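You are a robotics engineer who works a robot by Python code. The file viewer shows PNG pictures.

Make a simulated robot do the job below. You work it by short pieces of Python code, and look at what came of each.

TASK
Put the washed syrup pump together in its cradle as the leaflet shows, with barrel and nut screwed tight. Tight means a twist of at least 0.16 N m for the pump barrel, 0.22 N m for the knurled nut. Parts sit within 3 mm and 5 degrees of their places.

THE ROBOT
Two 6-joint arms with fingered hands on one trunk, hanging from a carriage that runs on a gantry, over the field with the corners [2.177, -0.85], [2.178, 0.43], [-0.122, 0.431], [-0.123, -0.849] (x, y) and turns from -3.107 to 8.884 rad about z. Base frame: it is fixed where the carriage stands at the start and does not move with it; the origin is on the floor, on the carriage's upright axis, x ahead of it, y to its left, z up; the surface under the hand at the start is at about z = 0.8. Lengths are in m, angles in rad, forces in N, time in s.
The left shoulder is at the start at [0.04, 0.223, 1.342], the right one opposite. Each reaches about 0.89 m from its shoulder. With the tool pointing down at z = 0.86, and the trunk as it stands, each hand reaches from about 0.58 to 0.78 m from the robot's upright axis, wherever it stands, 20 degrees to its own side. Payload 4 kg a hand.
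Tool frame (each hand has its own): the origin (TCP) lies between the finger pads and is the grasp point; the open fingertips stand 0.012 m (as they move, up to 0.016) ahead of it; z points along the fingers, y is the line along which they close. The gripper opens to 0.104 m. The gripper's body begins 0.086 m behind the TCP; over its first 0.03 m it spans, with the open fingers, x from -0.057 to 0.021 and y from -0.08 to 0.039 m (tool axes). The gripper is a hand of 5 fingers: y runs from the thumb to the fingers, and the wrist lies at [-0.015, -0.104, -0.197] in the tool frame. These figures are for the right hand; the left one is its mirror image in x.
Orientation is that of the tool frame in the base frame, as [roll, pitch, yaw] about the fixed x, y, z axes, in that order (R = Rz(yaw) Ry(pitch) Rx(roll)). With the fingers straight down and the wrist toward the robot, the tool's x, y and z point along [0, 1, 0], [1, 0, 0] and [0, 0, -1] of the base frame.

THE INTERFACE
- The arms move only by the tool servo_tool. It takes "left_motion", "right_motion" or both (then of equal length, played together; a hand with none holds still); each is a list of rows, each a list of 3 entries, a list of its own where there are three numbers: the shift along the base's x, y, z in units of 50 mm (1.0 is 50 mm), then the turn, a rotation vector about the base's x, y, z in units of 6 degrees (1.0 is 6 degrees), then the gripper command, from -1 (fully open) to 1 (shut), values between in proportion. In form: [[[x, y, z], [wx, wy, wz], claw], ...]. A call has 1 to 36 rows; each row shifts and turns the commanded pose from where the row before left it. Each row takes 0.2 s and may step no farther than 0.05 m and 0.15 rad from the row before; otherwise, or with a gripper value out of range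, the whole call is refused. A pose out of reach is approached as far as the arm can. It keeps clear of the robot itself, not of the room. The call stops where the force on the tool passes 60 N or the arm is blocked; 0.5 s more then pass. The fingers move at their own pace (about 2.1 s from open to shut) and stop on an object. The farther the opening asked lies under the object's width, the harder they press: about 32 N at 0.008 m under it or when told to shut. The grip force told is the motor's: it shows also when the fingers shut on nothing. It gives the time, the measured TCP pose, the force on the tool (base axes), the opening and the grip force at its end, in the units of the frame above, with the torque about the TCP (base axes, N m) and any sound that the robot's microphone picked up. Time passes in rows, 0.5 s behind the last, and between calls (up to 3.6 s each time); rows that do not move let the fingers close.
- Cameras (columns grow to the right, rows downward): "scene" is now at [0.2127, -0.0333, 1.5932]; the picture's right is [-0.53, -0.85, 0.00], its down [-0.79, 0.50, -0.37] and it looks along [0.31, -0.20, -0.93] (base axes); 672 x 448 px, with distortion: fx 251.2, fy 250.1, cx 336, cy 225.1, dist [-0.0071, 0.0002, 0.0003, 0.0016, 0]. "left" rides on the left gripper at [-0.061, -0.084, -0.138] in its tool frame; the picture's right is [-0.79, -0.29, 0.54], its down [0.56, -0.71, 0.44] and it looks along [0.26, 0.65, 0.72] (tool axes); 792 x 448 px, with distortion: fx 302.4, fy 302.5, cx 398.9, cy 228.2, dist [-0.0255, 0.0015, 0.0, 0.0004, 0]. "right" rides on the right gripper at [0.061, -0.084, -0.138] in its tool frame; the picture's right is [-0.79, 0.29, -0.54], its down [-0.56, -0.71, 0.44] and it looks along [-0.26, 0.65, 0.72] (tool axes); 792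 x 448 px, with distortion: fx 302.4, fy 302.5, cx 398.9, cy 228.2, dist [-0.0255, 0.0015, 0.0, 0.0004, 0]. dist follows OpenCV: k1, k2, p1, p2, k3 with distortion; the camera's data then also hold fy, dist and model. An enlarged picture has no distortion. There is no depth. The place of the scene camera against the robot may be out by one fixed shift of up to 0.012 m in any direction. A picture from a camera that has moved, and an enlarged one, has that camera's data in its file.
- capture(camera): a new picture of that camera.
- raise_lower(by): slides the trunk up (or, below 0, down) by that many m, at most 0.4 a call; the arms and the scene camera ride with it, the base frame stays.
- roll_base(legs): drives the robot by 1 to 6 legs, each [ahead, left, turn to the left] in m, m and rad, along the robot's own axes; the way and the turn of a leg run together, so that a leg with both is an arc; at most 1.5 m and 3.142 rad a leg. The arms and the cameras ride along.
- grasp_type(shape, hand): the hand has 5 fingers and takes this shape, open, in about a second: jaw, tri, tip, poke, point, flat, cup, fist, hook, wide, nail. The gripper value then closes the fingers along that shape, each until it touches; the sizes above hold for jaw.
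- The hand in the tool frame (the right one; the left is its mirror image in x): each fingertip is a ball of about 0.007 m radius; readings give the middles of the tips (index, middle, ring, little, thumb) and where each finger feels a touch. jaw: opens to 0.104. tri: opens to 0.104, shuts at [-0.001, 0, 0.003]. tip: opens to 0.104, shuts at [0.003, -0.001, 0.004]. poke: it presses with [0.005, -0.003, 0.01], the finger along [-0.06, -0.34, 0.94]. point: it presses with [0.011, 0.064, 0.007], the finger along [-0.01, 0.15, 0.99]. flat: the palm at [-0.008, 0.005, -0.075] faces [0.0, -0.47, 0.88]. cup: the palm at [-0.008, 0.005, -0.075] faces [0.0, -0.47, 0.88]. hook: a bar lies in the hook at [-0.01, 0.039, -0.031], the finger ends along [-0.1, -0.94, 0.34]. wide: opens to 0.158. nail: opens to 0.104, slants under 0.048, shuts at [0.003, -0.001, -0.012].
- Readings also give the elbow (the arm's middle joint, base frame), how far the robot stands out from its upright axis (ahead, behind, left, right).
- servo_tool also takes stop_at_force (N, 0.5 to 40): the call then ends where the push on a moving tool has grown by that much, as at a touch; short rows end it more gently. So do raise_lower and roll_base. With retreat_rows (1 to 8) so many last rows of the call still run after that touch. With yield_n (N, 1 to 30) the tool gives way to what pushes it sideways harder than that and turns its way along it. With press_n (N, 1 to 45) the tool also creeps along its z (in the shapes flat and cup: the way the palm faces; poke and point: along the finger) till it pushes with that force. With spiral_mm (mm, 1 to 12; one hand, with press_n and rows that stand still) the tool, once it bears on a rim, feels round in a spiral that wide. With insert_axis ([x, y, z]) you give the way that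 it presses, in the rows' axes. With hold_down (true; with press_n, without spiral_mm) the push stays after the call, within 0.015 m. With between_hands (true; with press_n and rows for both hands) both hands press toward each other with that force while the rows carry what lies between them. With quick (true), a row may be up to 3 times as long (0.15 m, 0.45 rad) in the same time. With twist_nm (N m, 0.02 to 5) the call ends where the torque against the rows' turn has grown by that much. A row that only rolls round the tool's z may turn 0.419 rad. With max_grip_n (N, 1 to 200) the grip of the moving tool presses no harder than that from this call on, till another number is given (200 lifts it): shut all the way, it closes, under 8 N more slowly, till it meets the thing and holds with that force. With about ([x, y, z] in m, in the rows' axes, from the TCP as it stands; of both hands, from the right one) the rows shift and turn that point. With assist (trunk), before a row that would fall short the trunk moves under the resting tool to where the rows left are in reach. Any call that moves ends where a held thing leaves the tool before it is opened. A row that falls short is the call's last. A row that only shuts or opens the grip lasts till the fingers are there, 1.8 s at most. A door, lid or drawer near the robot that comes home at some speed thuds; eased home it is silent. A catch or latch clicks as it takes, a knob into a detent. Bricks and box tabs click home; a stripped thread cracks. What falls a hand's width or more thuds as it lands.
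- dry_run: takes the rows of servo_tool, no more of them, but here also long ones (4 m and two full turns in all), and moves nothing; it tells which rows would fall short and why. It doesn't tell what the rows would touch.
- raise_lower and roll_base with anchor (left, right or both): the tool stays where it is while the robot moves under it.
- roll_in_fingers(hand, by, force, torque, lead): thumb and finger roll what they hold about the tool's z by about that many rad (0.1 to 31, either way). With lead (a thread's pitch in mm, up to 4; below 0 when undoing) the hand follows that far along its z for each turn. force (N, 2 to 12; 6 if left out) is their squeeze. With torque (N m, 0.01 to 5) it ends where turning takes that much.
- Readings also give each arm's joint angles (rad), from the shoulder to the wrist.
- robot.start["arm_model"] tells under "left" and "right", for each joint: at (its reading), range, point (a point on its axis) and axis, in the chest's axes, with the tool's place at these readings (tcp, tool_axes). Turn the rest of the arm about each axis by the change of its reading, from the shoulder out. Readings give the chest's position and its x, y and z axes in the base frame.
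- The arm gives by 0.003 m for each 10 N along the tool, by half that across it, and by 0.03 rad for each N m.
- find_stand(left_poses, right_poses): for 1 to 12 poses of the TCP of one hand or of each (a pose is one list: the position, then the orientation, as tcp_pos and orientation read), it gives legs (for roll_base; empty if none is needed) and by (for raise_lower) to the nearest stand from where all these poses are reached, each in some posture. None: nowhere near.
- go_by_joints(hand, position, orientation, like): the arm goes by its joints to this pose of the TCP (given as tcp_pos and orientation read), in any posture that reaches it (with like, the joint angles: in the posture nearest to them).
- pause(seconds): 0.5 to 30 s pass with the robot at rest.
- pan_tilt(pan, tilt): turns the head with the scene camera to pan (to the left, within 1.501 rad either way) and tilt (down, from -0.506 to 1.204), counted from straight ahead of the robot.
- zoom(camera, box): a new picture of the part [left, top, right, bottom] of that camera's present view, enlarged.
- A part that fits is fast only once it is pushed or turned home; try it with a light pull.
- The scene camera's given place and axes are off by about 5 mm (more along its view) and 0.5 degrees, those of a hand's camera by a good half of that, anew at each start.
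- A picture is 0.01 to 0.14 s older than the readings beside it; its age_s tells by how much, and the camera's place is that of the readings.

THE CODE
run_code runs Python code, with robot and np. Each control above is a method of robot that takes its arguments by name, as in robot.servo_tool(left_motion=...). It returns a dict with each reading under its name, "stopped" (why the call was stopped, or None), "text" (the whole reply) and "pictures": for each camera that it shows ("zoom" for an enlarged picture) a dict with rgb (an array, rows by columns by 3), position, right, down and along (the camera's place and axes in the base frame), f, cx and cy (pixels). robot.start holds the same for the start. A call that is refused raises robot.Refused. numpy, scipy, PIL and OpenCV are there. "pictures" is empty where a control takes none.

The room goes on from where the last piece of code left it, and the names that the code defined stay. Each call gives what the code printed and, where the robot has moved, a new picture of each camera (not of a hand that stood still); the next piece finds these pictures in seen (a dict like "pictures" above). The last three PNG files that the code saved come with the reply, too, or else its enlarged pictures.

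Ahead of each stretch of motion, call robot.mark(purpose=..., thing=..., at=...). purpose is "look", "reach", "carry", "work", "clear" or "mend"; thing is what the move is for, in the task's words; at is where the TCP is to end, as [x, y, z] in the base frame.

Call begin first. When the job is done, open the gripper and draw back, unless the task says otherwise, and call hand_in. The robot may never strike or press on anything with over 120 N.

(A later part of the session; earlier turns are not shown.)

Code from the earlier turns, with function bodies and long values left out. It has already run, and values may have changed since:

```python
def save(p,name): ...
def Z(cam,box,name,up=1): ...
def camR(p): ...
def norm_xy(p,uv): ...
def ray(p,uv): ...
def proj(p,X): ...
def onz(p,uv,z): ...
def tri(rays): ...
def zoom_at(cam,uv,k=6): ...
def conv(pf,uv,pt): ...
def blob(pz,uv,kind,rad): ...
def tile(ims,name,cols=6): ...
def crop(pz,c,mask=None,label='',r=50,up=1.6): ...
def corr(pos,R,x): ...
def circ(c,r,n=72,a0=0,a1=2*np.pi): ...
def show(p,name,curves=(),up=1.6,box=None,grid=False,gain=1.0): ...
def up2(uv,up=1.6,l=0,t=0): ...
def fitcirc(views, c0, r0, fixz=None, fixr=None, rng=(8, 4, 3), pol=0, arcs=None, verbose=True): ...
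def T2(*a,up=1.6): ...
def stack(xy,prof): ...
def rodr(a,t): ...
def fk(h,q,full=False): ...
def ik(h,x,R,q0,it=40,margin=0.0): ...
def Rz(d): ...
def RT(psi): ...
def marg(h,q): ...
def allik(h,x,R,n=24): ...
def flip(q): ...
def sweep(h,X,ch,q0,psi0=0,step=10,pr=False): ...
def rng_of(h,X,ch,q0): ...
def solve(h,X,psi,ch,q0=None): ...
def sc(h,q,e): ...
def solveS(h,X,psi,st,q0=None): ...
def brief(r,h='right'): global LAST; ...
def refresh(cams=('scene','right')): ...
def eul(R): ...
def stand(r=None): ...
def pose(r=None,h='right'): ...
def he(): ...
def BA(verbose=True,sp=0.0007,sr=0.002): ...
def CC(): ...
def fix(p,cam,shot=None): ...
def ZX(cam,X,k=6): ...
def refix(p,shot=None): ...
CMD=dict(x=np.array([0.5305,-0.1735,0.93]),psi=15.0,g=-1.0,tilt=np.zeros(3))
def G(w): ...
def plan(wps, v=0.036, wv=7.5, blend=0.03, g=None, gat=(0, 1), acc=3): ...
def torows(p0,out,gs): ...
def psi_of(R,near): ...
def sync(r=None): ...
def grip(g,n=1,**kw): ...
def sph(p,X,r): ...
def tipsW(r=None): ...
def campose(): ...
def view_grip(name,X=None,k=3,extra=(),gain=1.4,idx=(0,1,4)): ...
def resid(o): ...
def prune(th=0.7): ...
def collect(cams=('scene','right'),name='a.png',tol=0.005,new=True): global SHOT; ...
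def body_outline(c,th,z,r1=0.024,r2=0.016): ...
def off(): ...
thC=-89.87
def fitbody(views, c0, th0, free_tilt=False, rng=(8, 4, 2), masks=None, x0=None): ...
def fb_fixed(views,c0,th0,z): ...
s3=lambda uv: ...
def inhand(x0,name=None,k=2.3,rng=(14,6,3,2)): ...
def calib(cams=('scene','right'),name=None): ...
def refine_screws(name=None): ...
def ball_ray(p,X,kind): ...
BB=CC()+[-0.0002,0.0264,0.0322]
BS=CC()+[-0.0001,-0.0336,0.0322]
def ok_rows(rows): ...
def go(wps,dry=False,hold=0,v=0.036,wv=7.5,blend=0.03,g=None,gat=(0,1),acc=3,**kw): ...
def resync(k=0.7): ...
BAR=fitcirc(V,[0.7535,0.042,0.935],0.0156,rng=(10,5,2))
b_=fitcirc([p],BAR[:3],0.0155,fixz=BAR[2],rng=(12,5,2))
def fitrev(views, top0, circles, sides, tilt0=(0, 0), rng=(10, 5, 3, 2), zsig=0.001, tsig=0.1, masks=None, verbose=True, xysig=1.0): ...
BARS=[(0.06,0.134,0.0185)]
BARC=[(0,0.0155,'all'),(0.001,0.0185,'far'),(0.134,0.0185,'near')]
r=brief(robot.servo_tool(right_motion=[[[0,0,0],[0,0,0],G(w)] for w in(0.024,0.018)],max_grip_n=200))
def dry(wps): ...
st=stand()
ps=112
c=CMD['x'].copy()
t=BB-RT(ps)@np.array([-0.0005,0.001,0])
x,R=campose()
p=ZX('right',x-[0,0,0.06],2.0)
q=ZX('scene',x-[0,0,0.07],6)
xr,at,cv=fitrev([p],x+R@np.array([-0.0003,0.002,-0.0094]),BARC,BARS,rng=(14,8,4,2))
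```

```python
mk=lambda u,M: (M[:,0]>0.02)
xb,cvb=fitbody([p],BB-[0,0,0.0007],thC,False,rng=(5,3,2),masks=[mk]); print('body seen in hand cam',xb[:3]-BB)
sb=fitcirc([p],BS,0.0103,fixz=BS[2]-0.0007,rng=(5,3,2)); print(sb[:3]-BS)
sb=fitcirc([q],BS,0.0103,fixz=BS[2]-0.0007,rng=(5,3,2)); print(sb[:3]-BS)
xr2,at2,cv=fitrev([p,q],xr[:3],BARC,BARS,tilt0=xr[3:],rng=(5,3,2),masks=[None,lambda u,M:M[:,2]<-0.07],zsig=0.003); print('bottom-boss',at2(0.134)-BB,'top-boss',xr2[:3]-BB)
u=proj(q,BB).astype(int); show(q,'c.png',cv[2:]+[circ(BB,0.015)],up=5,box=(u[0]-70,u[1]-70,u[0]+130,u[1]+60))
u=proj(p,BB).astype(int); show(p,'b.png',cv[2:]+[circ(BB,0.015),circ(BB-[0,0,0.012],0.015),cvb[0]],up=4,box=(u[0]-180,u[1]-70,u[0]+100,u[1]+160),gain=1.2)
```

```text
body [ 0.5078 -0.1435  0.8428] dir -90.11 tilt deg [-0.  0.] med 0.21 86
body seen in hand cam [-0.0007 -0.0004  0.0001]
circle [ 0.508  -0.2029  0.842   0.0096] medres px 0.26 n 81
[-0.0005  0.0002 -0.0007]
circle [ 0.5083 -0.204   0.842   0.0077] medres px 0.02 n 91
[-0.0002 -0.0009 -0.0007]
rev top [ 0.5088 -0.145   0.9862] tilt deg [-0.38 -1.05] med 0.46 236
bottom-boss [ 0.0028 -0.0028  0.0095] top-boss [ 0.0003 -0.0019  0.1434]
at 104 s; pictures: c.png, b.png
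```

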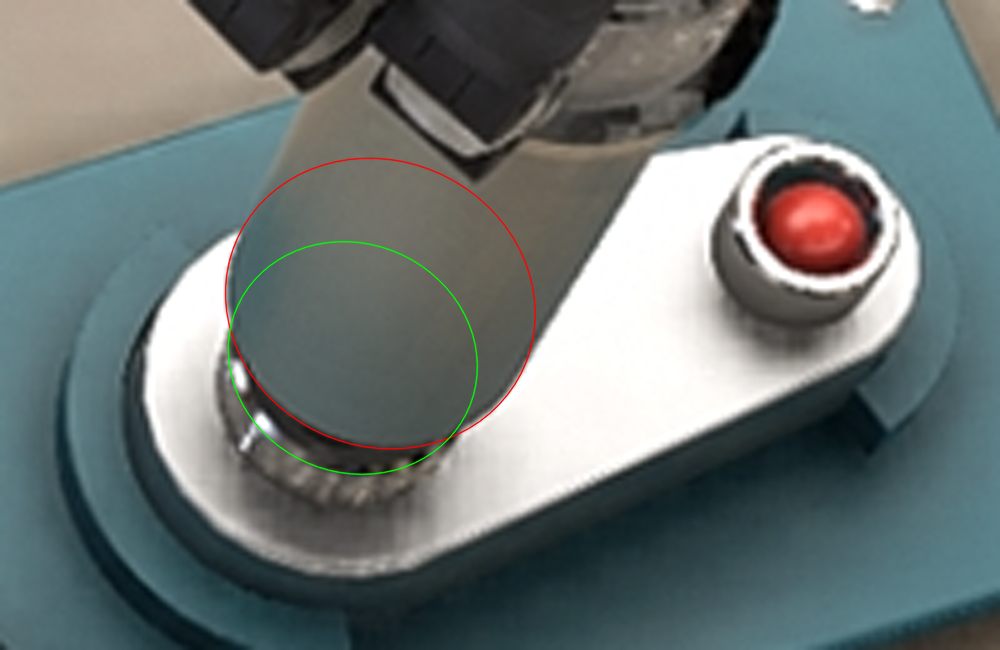

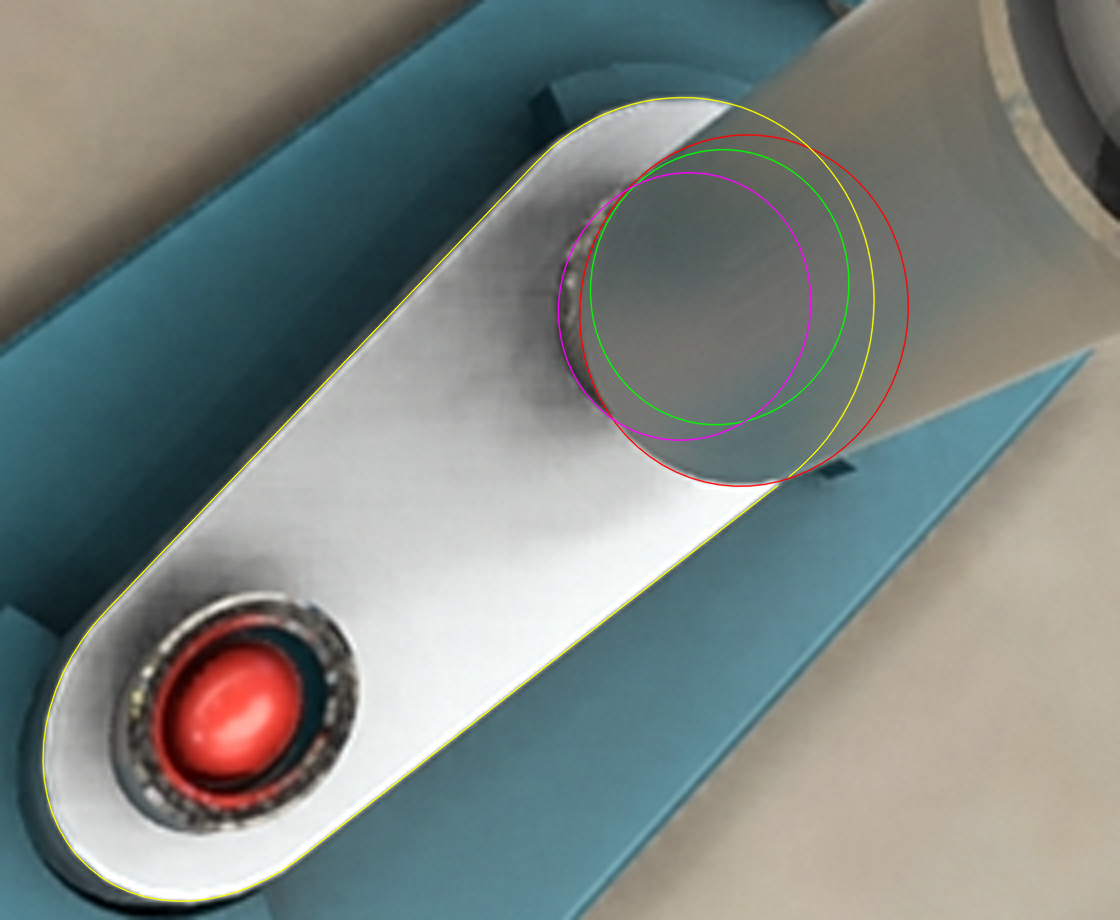

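```python
def nudge(d,rot=(0,0,0),n=3,hold=0,**kw):
    d=np.array(d,float); rot=np.array(rot,float)
    rows=[[(d/n/0.05).round(5).tolist(),(rot/n/6).round(5).tolist(),CMD['g']]]*n+[[[0,0,0],[0,0,0],CMD['g']]]*hold
    ok,t=ok_rows(rows); assert ok,t
    r=brief(robot.servo_tool(right_motion=rows,**kw))
    if r['stopped']: sync(r)
    else: CMD['x']=CMD['x']+d; CMD['psi']+=rot[2]
    return r
nudge([-0.0008,0.0018,-0.006],[0.38,1.1,0],n=3)
def look_barrel(names=('b.png','c.png'),top=None):
    global p,q,xr,at,x,R
    calib(); x,R=campose()
    p=ZX('right',x-[0,0,0.06],2.0); q=ZX('scene',x-[0,0,0.07],6)
    xr,at,cv=fitrev([p,q],x+R@np.array([0.0005,0.0015,-0.0096]) if top is None else top,BARC,BARS,rng=(10,5,3,2),masks=[None,lambda u,M:M[:,2]<-0.07],zsig=0.002)
    print('top in tool',R.T@(xr[:3]-x),'bottom-boss',at(0.134)-BB,'top-boss',xr[:3]-BB)
    u=proj(q,BB).astype(int); show(q,names[1],cv[2:]+[circ(BB,0.015)],up=5,box=(u[0]-70,u[1]-70,u[0]+130,u[1]+60))
    show(p,names[0],cv+[circ(BB-[0,0,0.012],0.015)],gain=1.15)
look_barrel()
xb,cvb=fitbody([p],BB-[0,0,0.0007],thC,False,rng=(5,3,2),masks=[mk]); print('body seen in hand cam',xb[:3]-BB)
```

```text
t 105.5 stop None pos [0.5076, -0.1423, 0.9721] psi 111.9 zaxis [-0.021  0.002 -1.   ] F [-0.8, 0.6, -3.2] T [0.0, 0.04, -0.02] w 0.0255 gf 30.5
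    right joints allow a turn about the tool's z of: [3.665, -0.175]
    right_touch: [[0.0065, 0.0181, 0.0042], [-0.0091, 0.0169, 0.0026], -, -, [0.0004, -0.017, 0.0016]]
cost 73.0 n 294 rms 0.08 mm
right [-0.0025  0.0004  0.0008  0.0012 -0.0004 -0.0001] sd [0.0004 0.0004 0.0004 0.0013 0.0014 0.0013]
cradle [ 0.5085 -0.1696  0.8105] [0.0003 0.0003 0.0005] red [0.5897 0.0675 0.8084] blue [ 0.5888 -0.253   0.8098]
shots {23: [0.4, 0.3, 0.1, -0.5, 0.9, -0.8], 24: [-0.2, 0.2, -0.3, -0.7, -0.8, -0.0]}
cam in tool [ 0.0604 -0.0851 -0.1388] [-0.6143  0.8282  2.4588]
rev top [ 0.5082 -0.1426  0.9809] tilt deg [-0.15 -0.08] med 0.52 239
top in tool [ 0.0005  0.0017 -0.008 ] bottom-boss [-0.      0.0002  0.0042] top-boss [-0.0002  0.0005  0.1382]
body [ 0.5079 -0.1435  0.8437] dir -90.14 tilt deg [-0.  0.] med 0.06 86
body seen in hand cam [-0.0006 -0.0004  0.001 ]
at 105 s; pictures: scene, right, c.png, b.png
```

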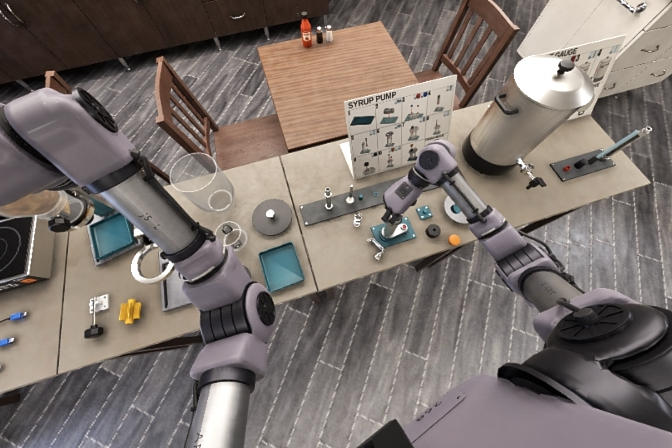

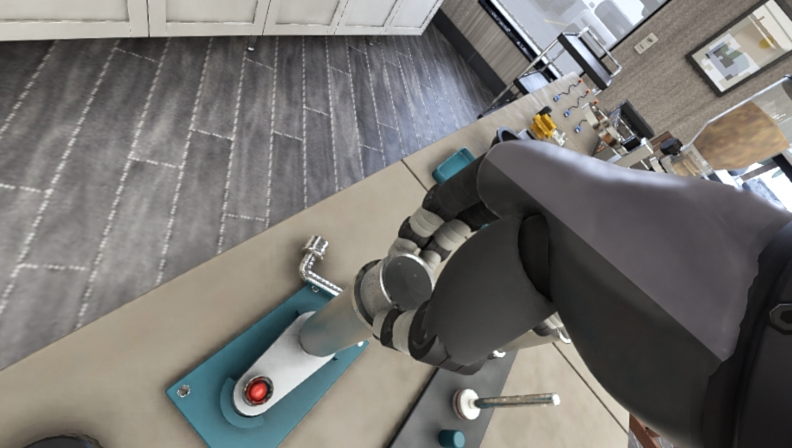

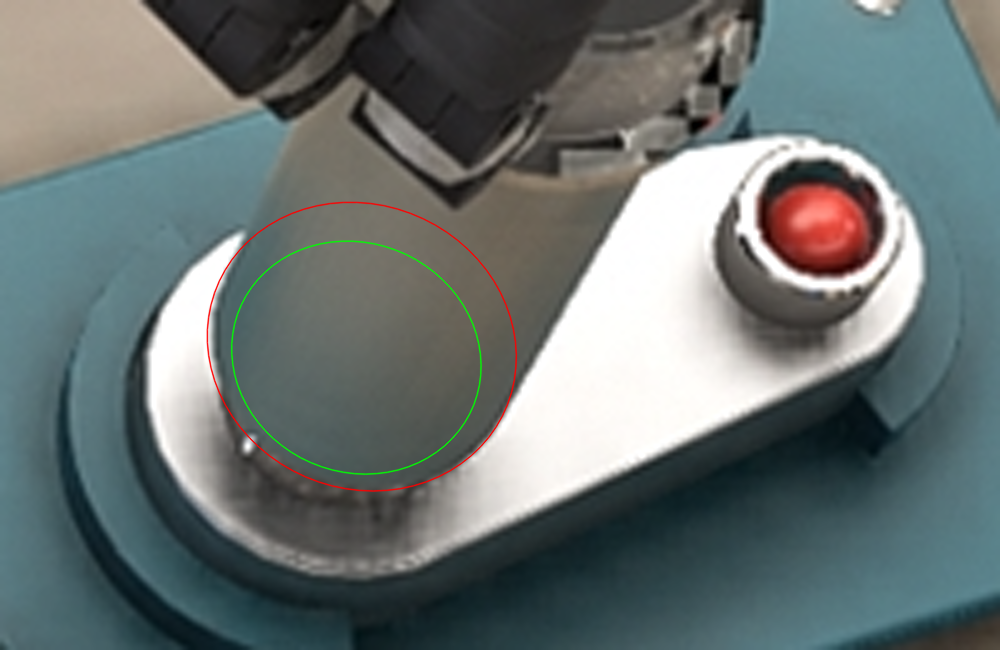

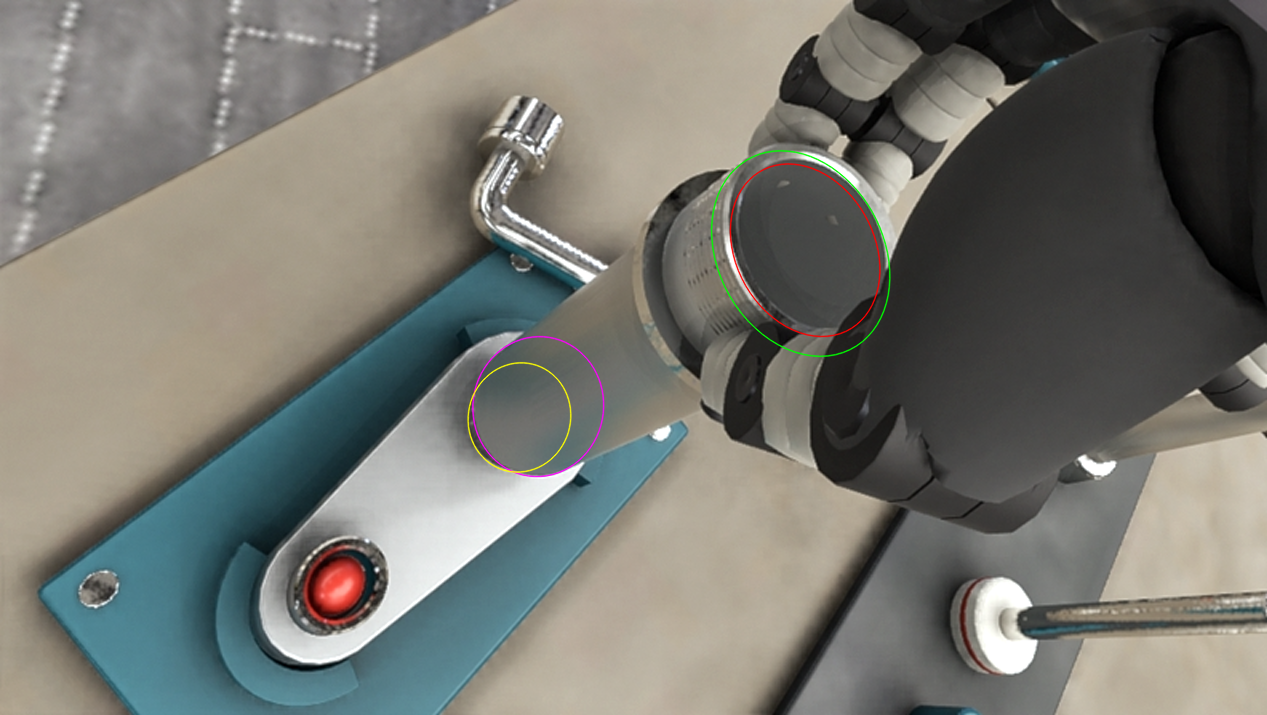

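```python
z0=pose()[0][2]
r=nudge([-0.0003,-0.0003,-0.016],n=12,stop_at_force=6)
look_barrel()
```

```text
t 108.5 stop stopped in row 12 (right hand): the force on the tool changed by as much as was asked; the commanded pose now lies on the row's line, as far along as the tool got pos [0.5087, -0.1433, 0.9606] psi 111.9 zaxis [-0.02 -0.   -1.  ] F [0.9, -1.4, -2.2] T [-0.02, -0.02, 0.03] w 0.0259 gf 31.4
    right joints allow a turn about the tool's z of: [3.665, -0.175] | stopped in row 12 (right hand): the force on the tool changed by as much as was asked; the commanded pose now lies on the row's line, as far along as the tool got
    right_touch: [[0.0066, 0.0177, 0.0027], [-0.0085, 0.0157, 0.0027], -, -, [0.0014, -0.017, 0.0035]]
cost 74.3 n 304 rms 0.08 mm
right [-0.0025  0.0003  0.0007  0.001  -0.0005 -0.0001] sd [0.0004 0.0004 0.0004 0.0013 0.0014 0.0013]
cradle [ 0.5084 -0.1695  0.8105] [0.0003 0.0003 0.0005] red [0.5897 0.0676 0.8084] blue [ 0.5887 -0.253   0.8098]
shots {23: [0.5, 0.3, 0.2, -0.4, 1.1, -0.8], 24: [-0.2, 0.2, -0.2, -0.6, -0.7, -0.0], 25: [-0.4, 0.3, -0.4, -0.9, -1.2, -0.0]}
cam in tool [ 0.0609 -0.0832 -0.1389] [-0.6124  0.8268  2.4567]
rev top [ 0.5076 -0.1436  0.9704] tilt deg [ 0.4  -0.09] med 0.48 236
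top in tool [ 0.0013  0.0006 -0.0091] bottom-boss [-0.0007  0.0004 -0.0063] top-boss [-0.0009 -0.0006  0.1277]
at 108 s; pictures: scene, right, c.png, b.png
```

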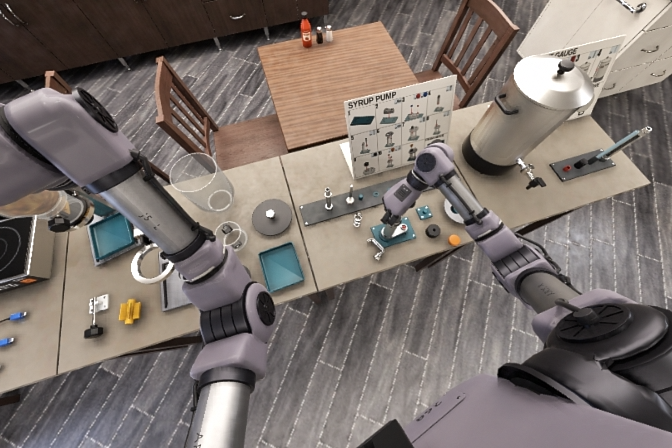

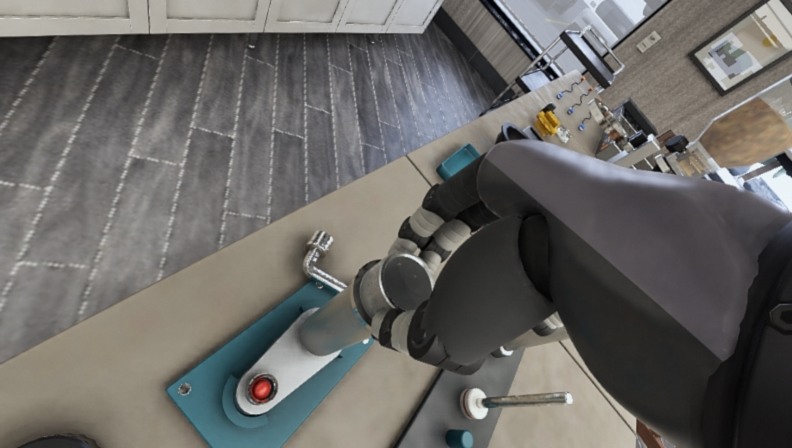

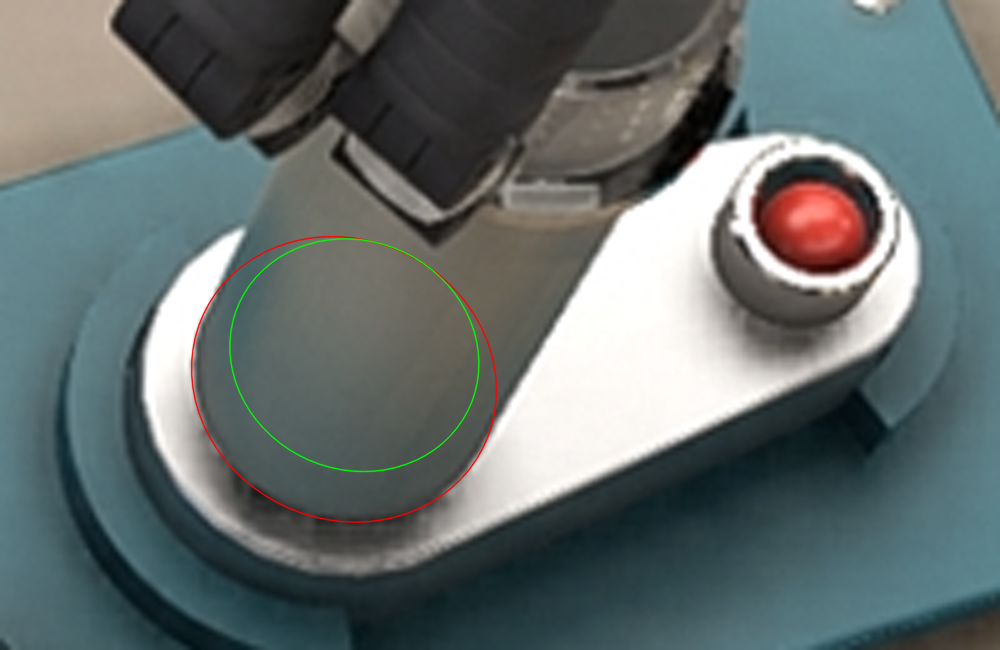

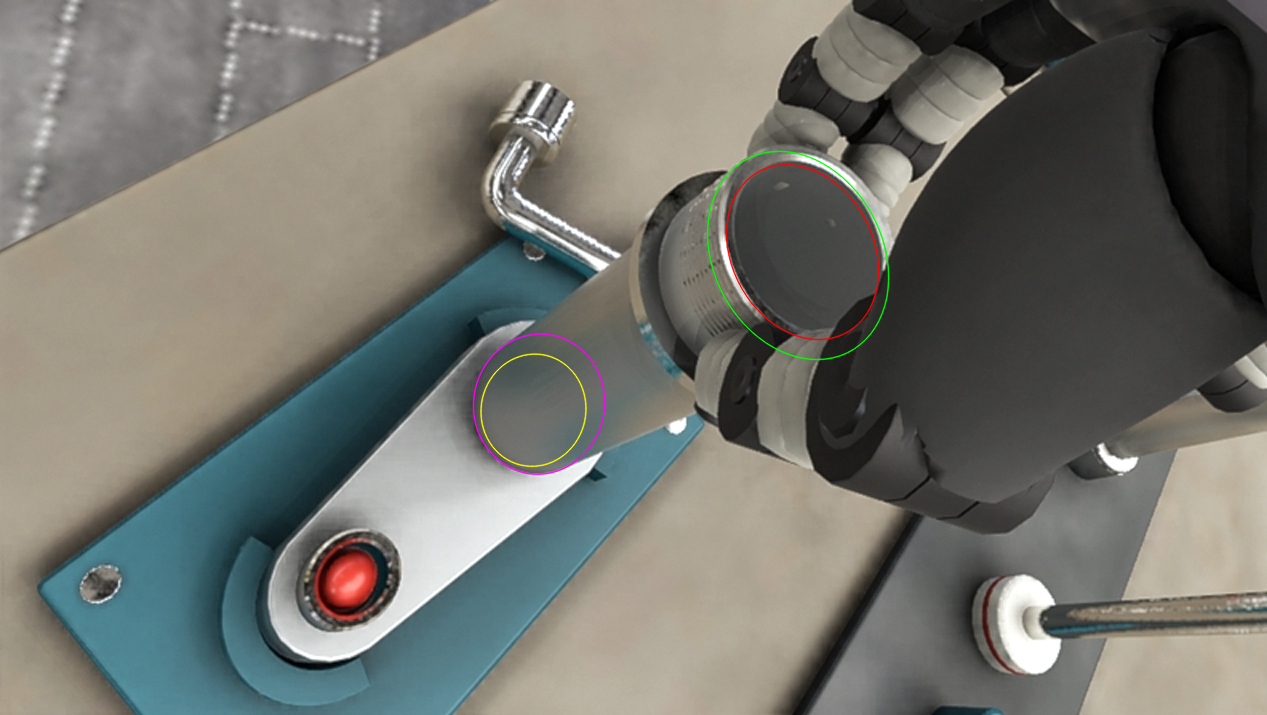

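```python
def turn(deg,dz=0.0,step=8.0,**kw):
    n=int(np.ceil(abs(deg)/step))+1; w=np.ones(n); w[0]=w[-1]=0.5; w/=w.sum()
    rows=[[[0,0,round(dz*k/0.05,5)],[0,0,round(deg*k/6,5)],CMD['g']] for k in w]
    ok,t=ok_rows(rows); assert ok,t
    r=brief(robot.servo_tool(right_motion=rows,**kw)); 
    CMD['psi']+=deg/2; sync(r); return r
robot.mark(purpose="work",thing="pump barrel",at=[float(BB[0]),float(BB[1]),0.955])
r=turn(-202,press_n=3,insert_axis=[0,0,-1],twist_nm=0.16)
look_barrel()
```

```text
t 114.4 stop None pos [0.5072, -0.1432, 0.96] psi -90.1 zaxis [ 0.022 -0.017 -1.   ] F [-0.9, 0.5, 0.0] T [-0.01, 0.02, 0.03] w 0.0258 gf 31.6
    right joints allow a turn about the tool's z of: [0.175, -3.84]
    right_touch: [[0.0072, 0.0178, 0.0033], [-0.0085, 0.0166, 0.0034], -, -, [-0.0002, -0.0168, 0.0031]]
cost 76.6 n 318 rms 0.08 mm
right [-0.0025  0.0004  0.0007  0.0009 -0.0008 -0.0001] sd [0.0004 0.0004 0.0004 0.0013 0.0014 0.0013]
cradle [ 0.5083 -0.1695  0.8105] [0.0002 0.0002 0.0005] red [0.5897 0.0675 0.8084] blue [ 0.5886 -0.253   0.8098]
shots {23: [0.5, 0.3, 0.2, -0.3, 1.1, -0.8], 24: [-0.2, 0.1, -0.2, -0.4, -0.6, 0.0], 25: [-0.4, 0.2, -0.4, -0.8, -1.2, 0.1], 26: [-0.4, 0.1, -0.1, 0.1, -2.2, -0.7]}
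cam in tool [ 0.0621 -0.0852 -0.1376] [-0.614   0.8256  2.4561]
rev top [ 0.5101 -0.1431  0.9671] tilt deg [-0.07  0.73] med 0.5 232
top in tool [ 0.0017  0.002  -0.0078] bottom-boss [-0.0001 -0.0002 -0.0096] top-boss [0.0016 0.     0.1244]
at 114 s; pictures: scene, right, c.png, b.png
```

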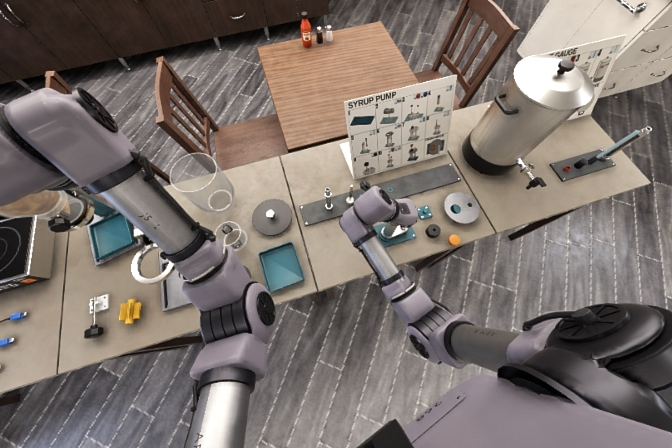

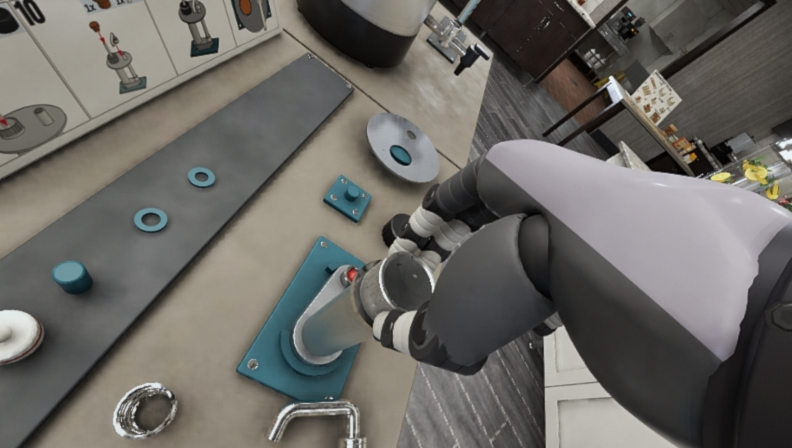

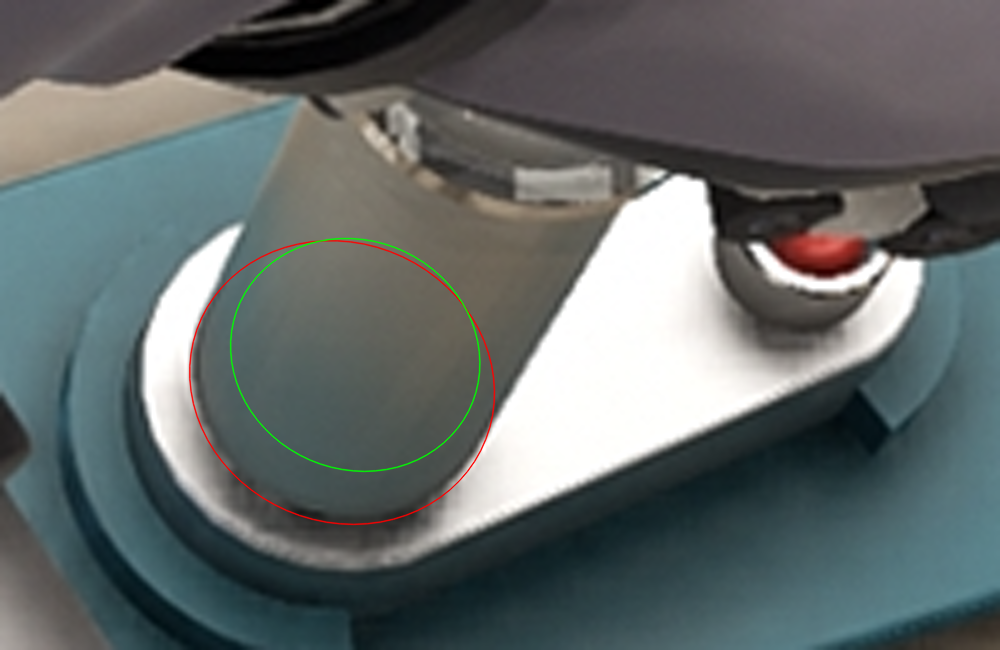

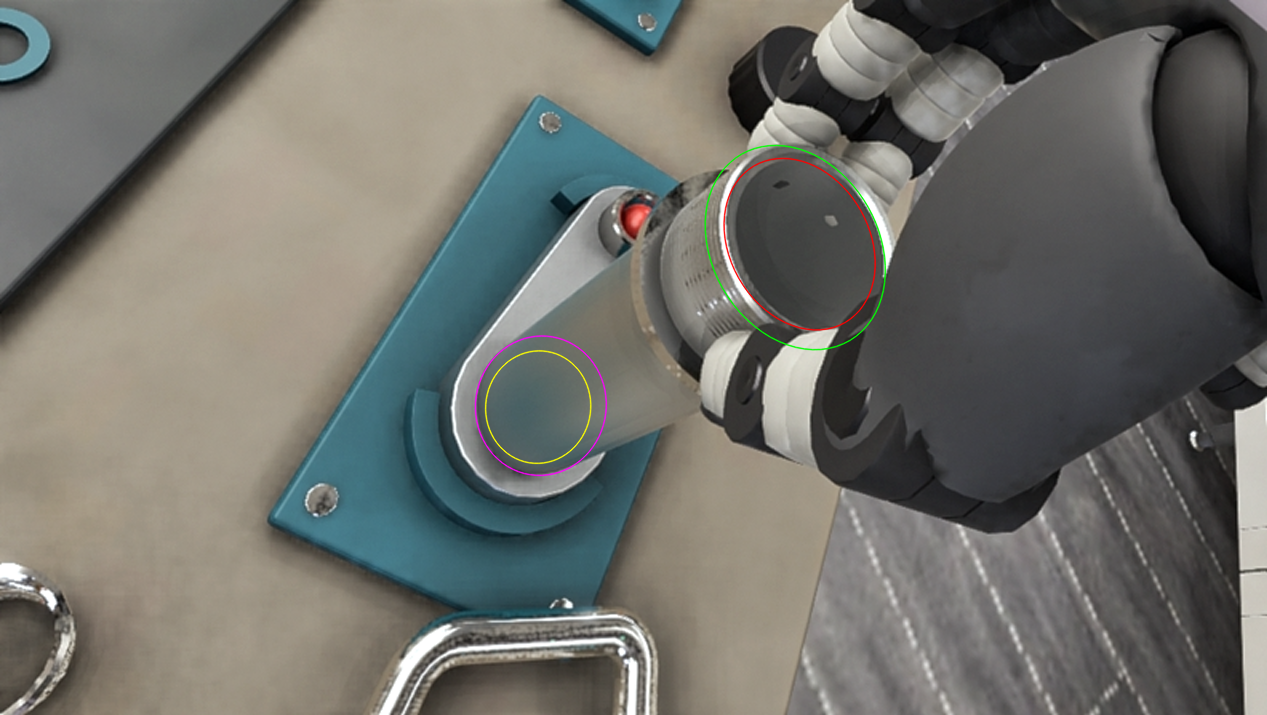

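```python
def untilt_vec():
    R=0.5*(pose()[1]+campose()[1]); z=R[:,2]; return np.degrees(np.cross(z,[0,0,-1.]))
def rewind(deg,target,wopen,step=14.0):
    # open while straightening, then roll back to the start of the next stroke
    tv=untilt_vec(); g=G(wopen); d=np.array(target)-campose()[0]
    rows=[[[0,0,0],[0,0,0],g],[(d/0.05).round(5).tolist(),(tv/6).round(5).tolist(),g]]
    n=int(np.ceil(abs(deg)/step))+1; w=np.ones(n); w[0]=w[-1]=0.5; w/=w.sum()
    rows+=[[[0,0,0],[0,0,round(deg*k/6,5)],g] for k in w]
    ok,t=ok_rows(rows); assert ok,t
    try: r=robot.servo_tool(right_motion=rows)
    except robot.Refused as ex:
        print('refused',ex); n=int(np.ceil(abs(deg)/8.2))+1; w=np.ones(n); w[0]=w[-1]=0.5; w/=w.sum()
        r=robot.servo_tool(right_motion=rows[:2]+[[[0,0,0],[0,0,round(deg*k/6,5)],g] for k in w])
    brief(r); CMD['g']=g; CMD['psi']+=deg; sync(r); return r
lid26=ZX('right',[0.52,-0.45,0.826],5); spr26=ZX('right',[0.585,-0.052,0.84],4); spo26=ZX('right',[0.47,-0.085,0.815],4)
print(campose()[0])
rewind(202,[BB[0],BB[1],0.9605],0.052)
calib(); x,R=campose()
p=ZX('right',x-[0,0,0.06],2.0); q=ZX('scene',x-[0,0,0.07],6)
xr,at,cv=fitrev([p,q],[BB[0],BB[1],0.968],BARC,BARS,rng=(10,5,3,2),masks=[None,lambda u,M:M[:,2]<-0.07],zsig=0.004)
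print('top in tool',R.T@(xr[:3]-x),'bottom-boss',at(0.134)-BB,'top-boss',xr[:3]-BB); show(p,'b.png',cv,gain=1.15)
```

```text
[ 0.5086 -0.1412  0.9592]
t 119.5 stop None pos [0.5106, -0.1441, 0.9613] psi 112.1 zaxis [ 0.013  0.002 -1.   ] F [0.6, -0.4, -0.6] T [-0.01, -0.05, 0.01] w 0.0524 gf 0.0
    right joints allow a turn about the tool's z of: [3.665, -0.349]
cost 78.3 n 328 rms 0.08 mm
right [-0.0025  0.0004  0.0007  0.0007 -0.0007  0.    ] sd [0.0004 0.0004 0.0004 0.0012 0.0013 0.0013]
cradle [ 0.5083 -0.1695  0.8105] [0.0002 0.0002 0.0005] red [0.5897 0.0675 0.8084] blue [ 0.5885 -0.253   0.8098]
shots {24: [-0.2, 0.1, -0.2, -0.3, -0.7, 0.1], 25: [-0.4, 0.2, -0.4, -0.6, -1.2, 0.2], 26: [-0.4, 0.1, -0.0, 0.2, -2.1, -0.7], 27: [0.1, 0.5, -0.1, -0.9, 0.1, -0.7]}
cam in tool [ 0.0609 -0.084  -0.1376] [-0.6115  0.8294  2.459 ]
rev top [ 0.5087 -0.1428  0.9668] tilt deg [-0.21  0.13] med 0.44 235
top in tool [ 0.0018  0.0028 -0.006 ] bottom-boss [-0.0001 -0.0002 -0.0099] top-boss [0.0002 0.0002 0.1241]
at 119 s; pictures: scene, right, b.png
```

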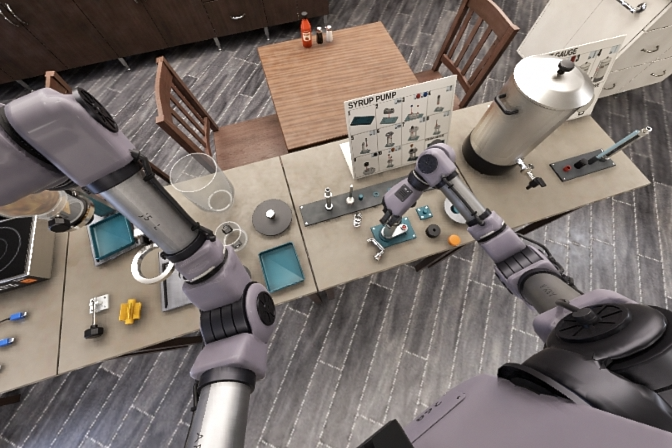

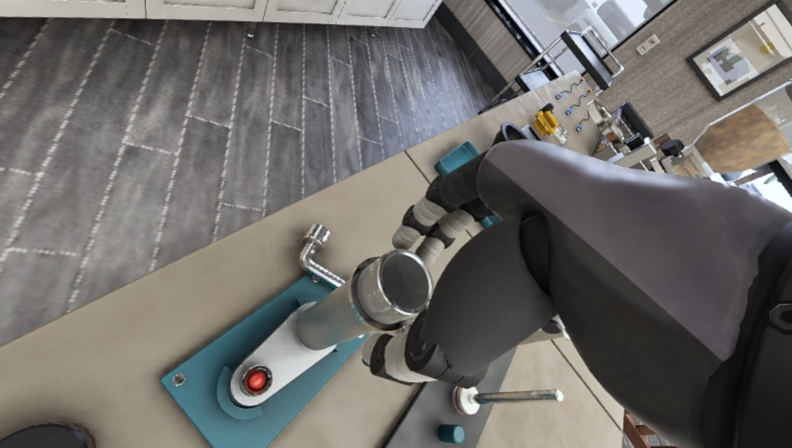

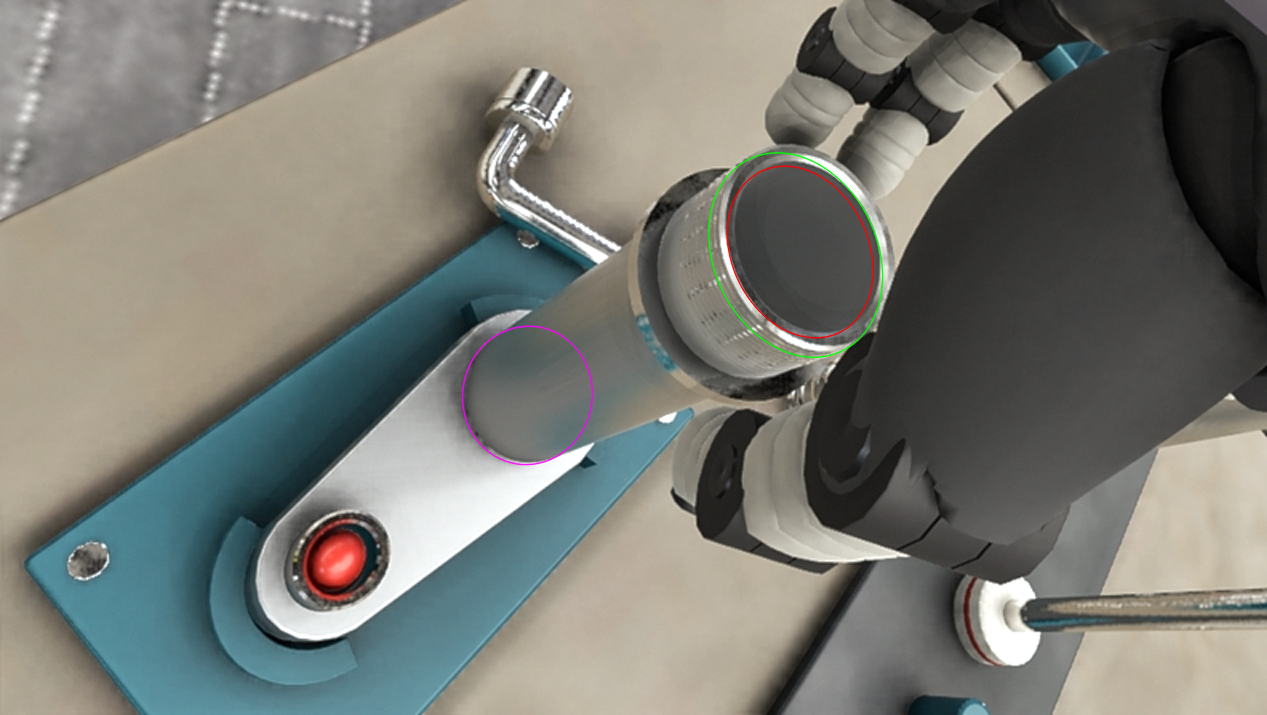

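```python
d=R@np.array([0.0021,0.0018,0.0]); d[2]=-0.001
tv=untilt_vec()*0.7; print(tv)
rows=[[(d/0.05).round(5).tolist(),(tv/6).round(5).tolist(),G(0.040)],[[0,0,0],[0,0,0],G(0.030)],[[0,0,0],[0,0,0],G(0.018)]]
r=brief(robot.servo_tool(right_motion=rows)); CMD['g']=G(0.018); sync(r)
r=turn(-202,step=6.0,press_n=3,insert_axis=[0,0,-1],twist_nm=0.10)
look_barrel()
```

```text
[-0.0582  0.529   0.    ]
t 120.9 stop None pos [0.5077, -0.1441, 0.9598] psi 112.0 zaxis [-0.    -0.005 -1.   ] F [-1.3, -1.3, -0.6] T [0.02, 0.01, -0.03] w 0.0291 gf 25.6
    right joints allow a turn about the tool's z of: [3.665, -0.349]
    right_mean force: [0.12, -0.69, 0.01]
    right_touch: [[0.0062, 0.0167, 0.0037], [-0.0097, 0.0174, 0.0028], -, -, [-0.0009, -0.0184, 0.0031]]
t 128.4 stop None pos [0.5079, -0.1423, 0.9584] psi -90.1 zaxis [ 0.005  0.002 -1.   ] F [1.1, 2.2, 2.9] T [0.0, -0.02, 0.04] w 0.0256 gf 31.1
    right joints allow a turn about the tool's z of: [0.175, -3.84]
    right_touch: [[0.0063, 0.0166, 0.003], [-0.0088, 0.0167, 0.0026], -, -, [-0.0006, -0.017, 0.0022]]
drop [('p_fl', 'scene', 28, np.float64(1.0))]
cost 81.1 n 341 rms 0.08 mm
right [-0.0025  0.0005  0.0006  0.0008 -0.0007  0.0004] sd [0.0004 0.0004 0.0004 0.0012 0.0013 0.0012]
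cradle [ 0.5082 -0.1696  0.8105] [0.0002 0.0002 0.0005] red [0.5897 0.0674 0.8084] blue [ 0.5885 -0.2531  0.8098]
shots {25: [-0.5, 0.1, -0.4, -0.6, -1.3, 0.2], 26: [-0.4, -0.0, 0.2, 0.2, -2.1, -0.8], 27: [0.1, 0.4, -0.1, -0.9, -0.0, -0.6], 28: [0.1, 0.4, -0.8, -0.0, 0.1, 0.5]}
cam in tool [ 0.0612 -0.0829 -0.1374] [-0.6135  0.83    2.4565]
rev top [ 0.5067 -0.1448  0.9677] tilt deg [ 0.59 -0.52] med 0.43 227
top in tool [-0.0011  0.0023 -0.0093] bottom-boss [-0.0005 -0.0004 -0.009 ] top-boss [-0.0017 -0.0018  0.125 ]
at 128 s; pictures: scene, right, c.png, b.png
```

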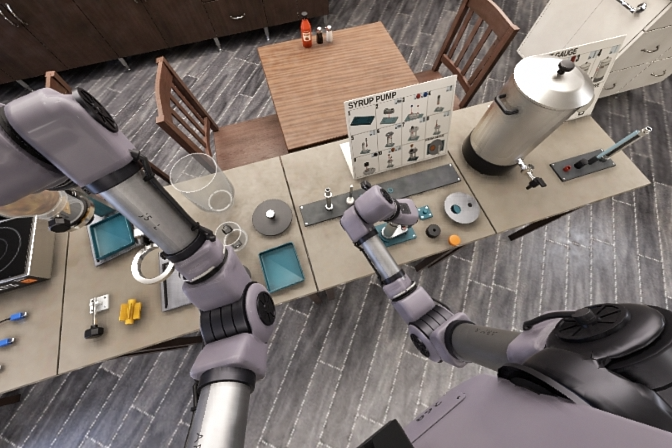

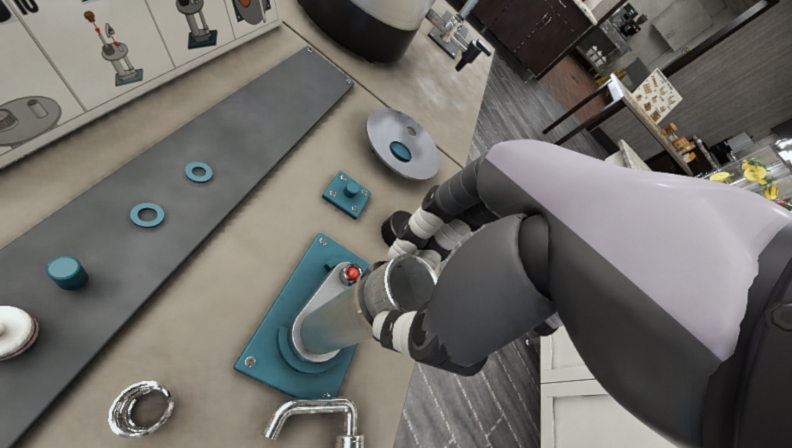

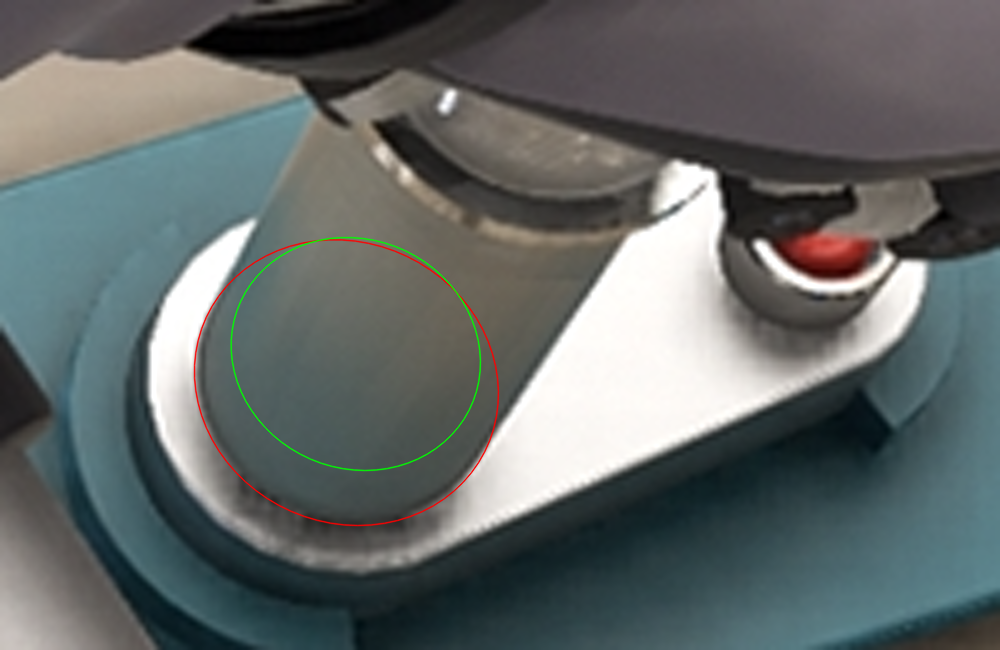

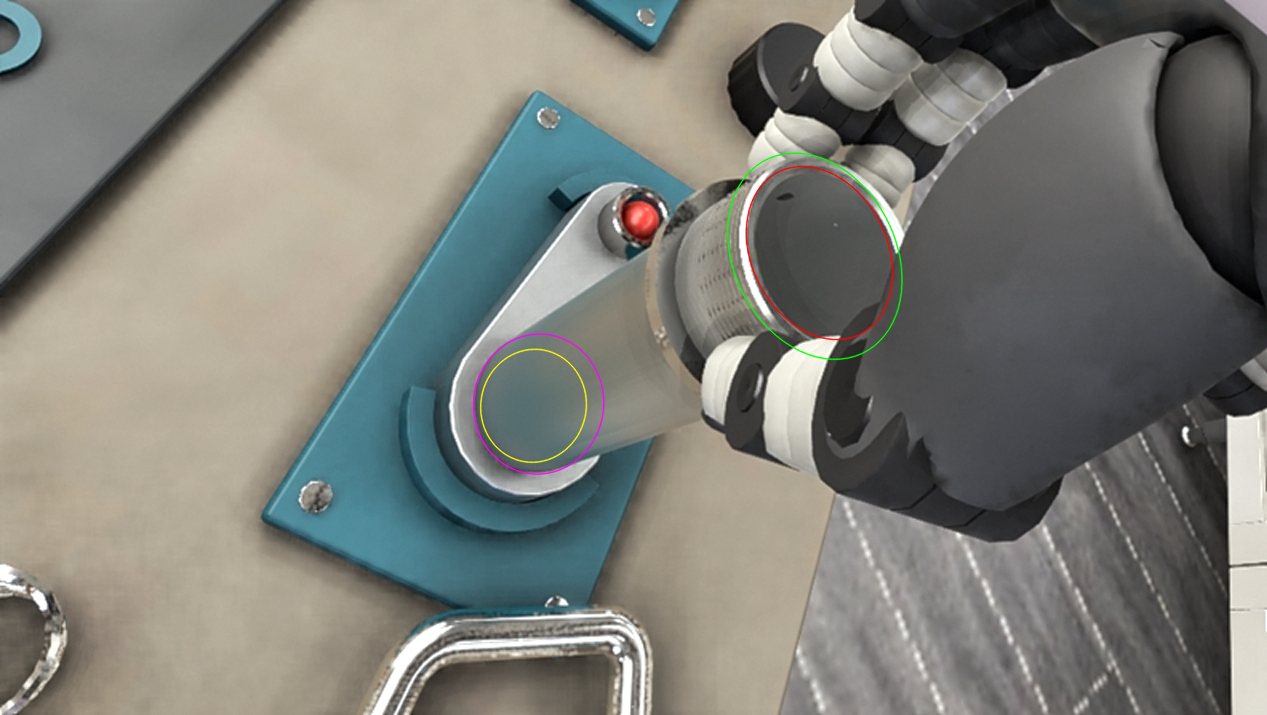

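```python
grip(G(0.056))
ps=45; t=BB-RT(ps)@np.array([0.004,-0.0005,0]); resync()
go([(t[0],t[1],0.992,-40),(t[0],t[1],0.992,ps)],v=0.02,wv=8.2,blend=0.01)
r=brief(robot.grasp_type(shape='tip',hand='right')); CMD['g']=-1.0; print(r['right_fingertips'])
go([(t[0],t[1],0.9595,ps)],v=0.008,g=G(0.05),acc=2); print(LAST['right_fingertips'])
calib(); x,R=campose()
p=ZX('right',x-[0,0,0.06],2.0); q=ZX('scene',x-[0,0,0.07],6)
BARC=[(0,0.0164,'all'),(0.001,0.0184,'far'),(0.134,0.0182,'near')]
xr,at,cv=fitrev([p,q],[BB[0],BB[1],0.968],BARC,BARS,rng=(8,5,3,2),masks=[None,lambda u,M:M[:,2]<-0.07],zsig=0.004)
print('top in tool',R.T@(xr[:3]-x),'bottom-boss',at(0.134)-BB,'top-boss',xr[:3]-BB); view_grip('b.png',x-[0,0,0.06],2.0,cv,gain=1.15,idx=(0,4))
```

```text
t 130.4 stop None pos [0.508, -0.1422, 0.9583] psi -89.9 zaxis [ 0.005  0.002 -1.   ] F [0.3, 0.0, 0.5] T [0.01, -0.02, 0.01] w 0.0559 gf 0.0
    right joints allow a turn about the tool's z of: [0.175, -3.84]
    right_mean force: [0.61, 0.11, 0.4]
    tips [[0.0093, 0.0349, 0.0038], [-0.0101, 0.0358, 0.0034], [-0.0262, -0.0078, -0.0563], [-0.0427, -0.0102, -0.0625], [-0.0004, -0.037, 0.0022]]
t 134.7 stop None pos [0.5102, -0.1459, 0.9915] psi 45.1 zaxis [-0.003 -0.002 -1.   ] F [-0.2, 0.7, 0.5] T [0.0, -0.01, 0.03] w 0.0559 gf 0.1
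    right joints allow a turn about the tool's z of: [2.443, -1.396]
    off cmd mm [-1.4 -0.4 -0.5]
t 135.6 stop None pos [0.5103, -0.1458, 0.9914] psi 45.0 zaxis [-0.003  0.    -1.   ] F [-0.3, 0.6, -0.2] T [-0.02, -0.02, -0.02] w 0.0948 gf 0.1
[[0.0111, 0.0567, 0.003], [-0.0099, -0.0039, -0.0433], [-0.0262, -0.0078, -0.0563], [-0.0427, -0.0102, -0.0625], [-0.0003, -0.0592, 0.002]]
t 137.4 stop None pos [0.5117, -0.1455, 0.9595] psi 45.0 zaxis [-0.003  0.    -1.   ] F [1.1, 0.6, -0.2] T [-0.04, 0.02, 0.05] w 0.0423 gf 0.0
    right joints allow a turn about the tool's z of: [2.618, -1.396]
    off cmd mm [0.1 0.  0. ]
[[0.0072, 0.0239, 0.0034], [-0.0096, -0.0046, -0.0491], [-0.0263, -0.0067, -0.0571], [-0.042, -0.0088, -0.0631], [0.0018, -0.0273, 0.0035]]
cost 82.3 n 349 rms 0.08 mm
right [-0.0025  0.0005  0.0006  0.0007 -0.0006  0.0005] sd [0.0004 0.0004 0.0004 0.0012 0.0013 0.0012]
cradle [ 0.5082 -0.1696  0.8105] [0.0002 0.0002 0.0005] red [0.5897 0.0674 0.8084] blue [ 0.5885 -0.2531  0.8098]
shots {26: [-0.4, -0.0, 0.2, 0.3, -2.1, -0.8], 27: [0.1, 0.4, -0.1, -0.9, -0.0, -0.6], 28: [0.1, 0.4, -0.8, 0.0, 0.1, 0.4], 29: [-0.1, 0.2, -0.3, -1.2, 0.4, 1.8]}
cam in tool [ 0.0608 -0.0838 -0.138 ] [-0.6099  0.8278  2.4559]
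rev top [ 0.5088 -0.1434  0.9672] tilt deg [0.07 0.12] med 0.4 245
top in tool [ 0.0037  0.0001 -0.0077] bottom-boss [ 0.0001 -0.0002 -0.0095] top-boss [ 0.0004 -0.0003  0.1245]
at 138 s; pictures: scene, right, b.png
```

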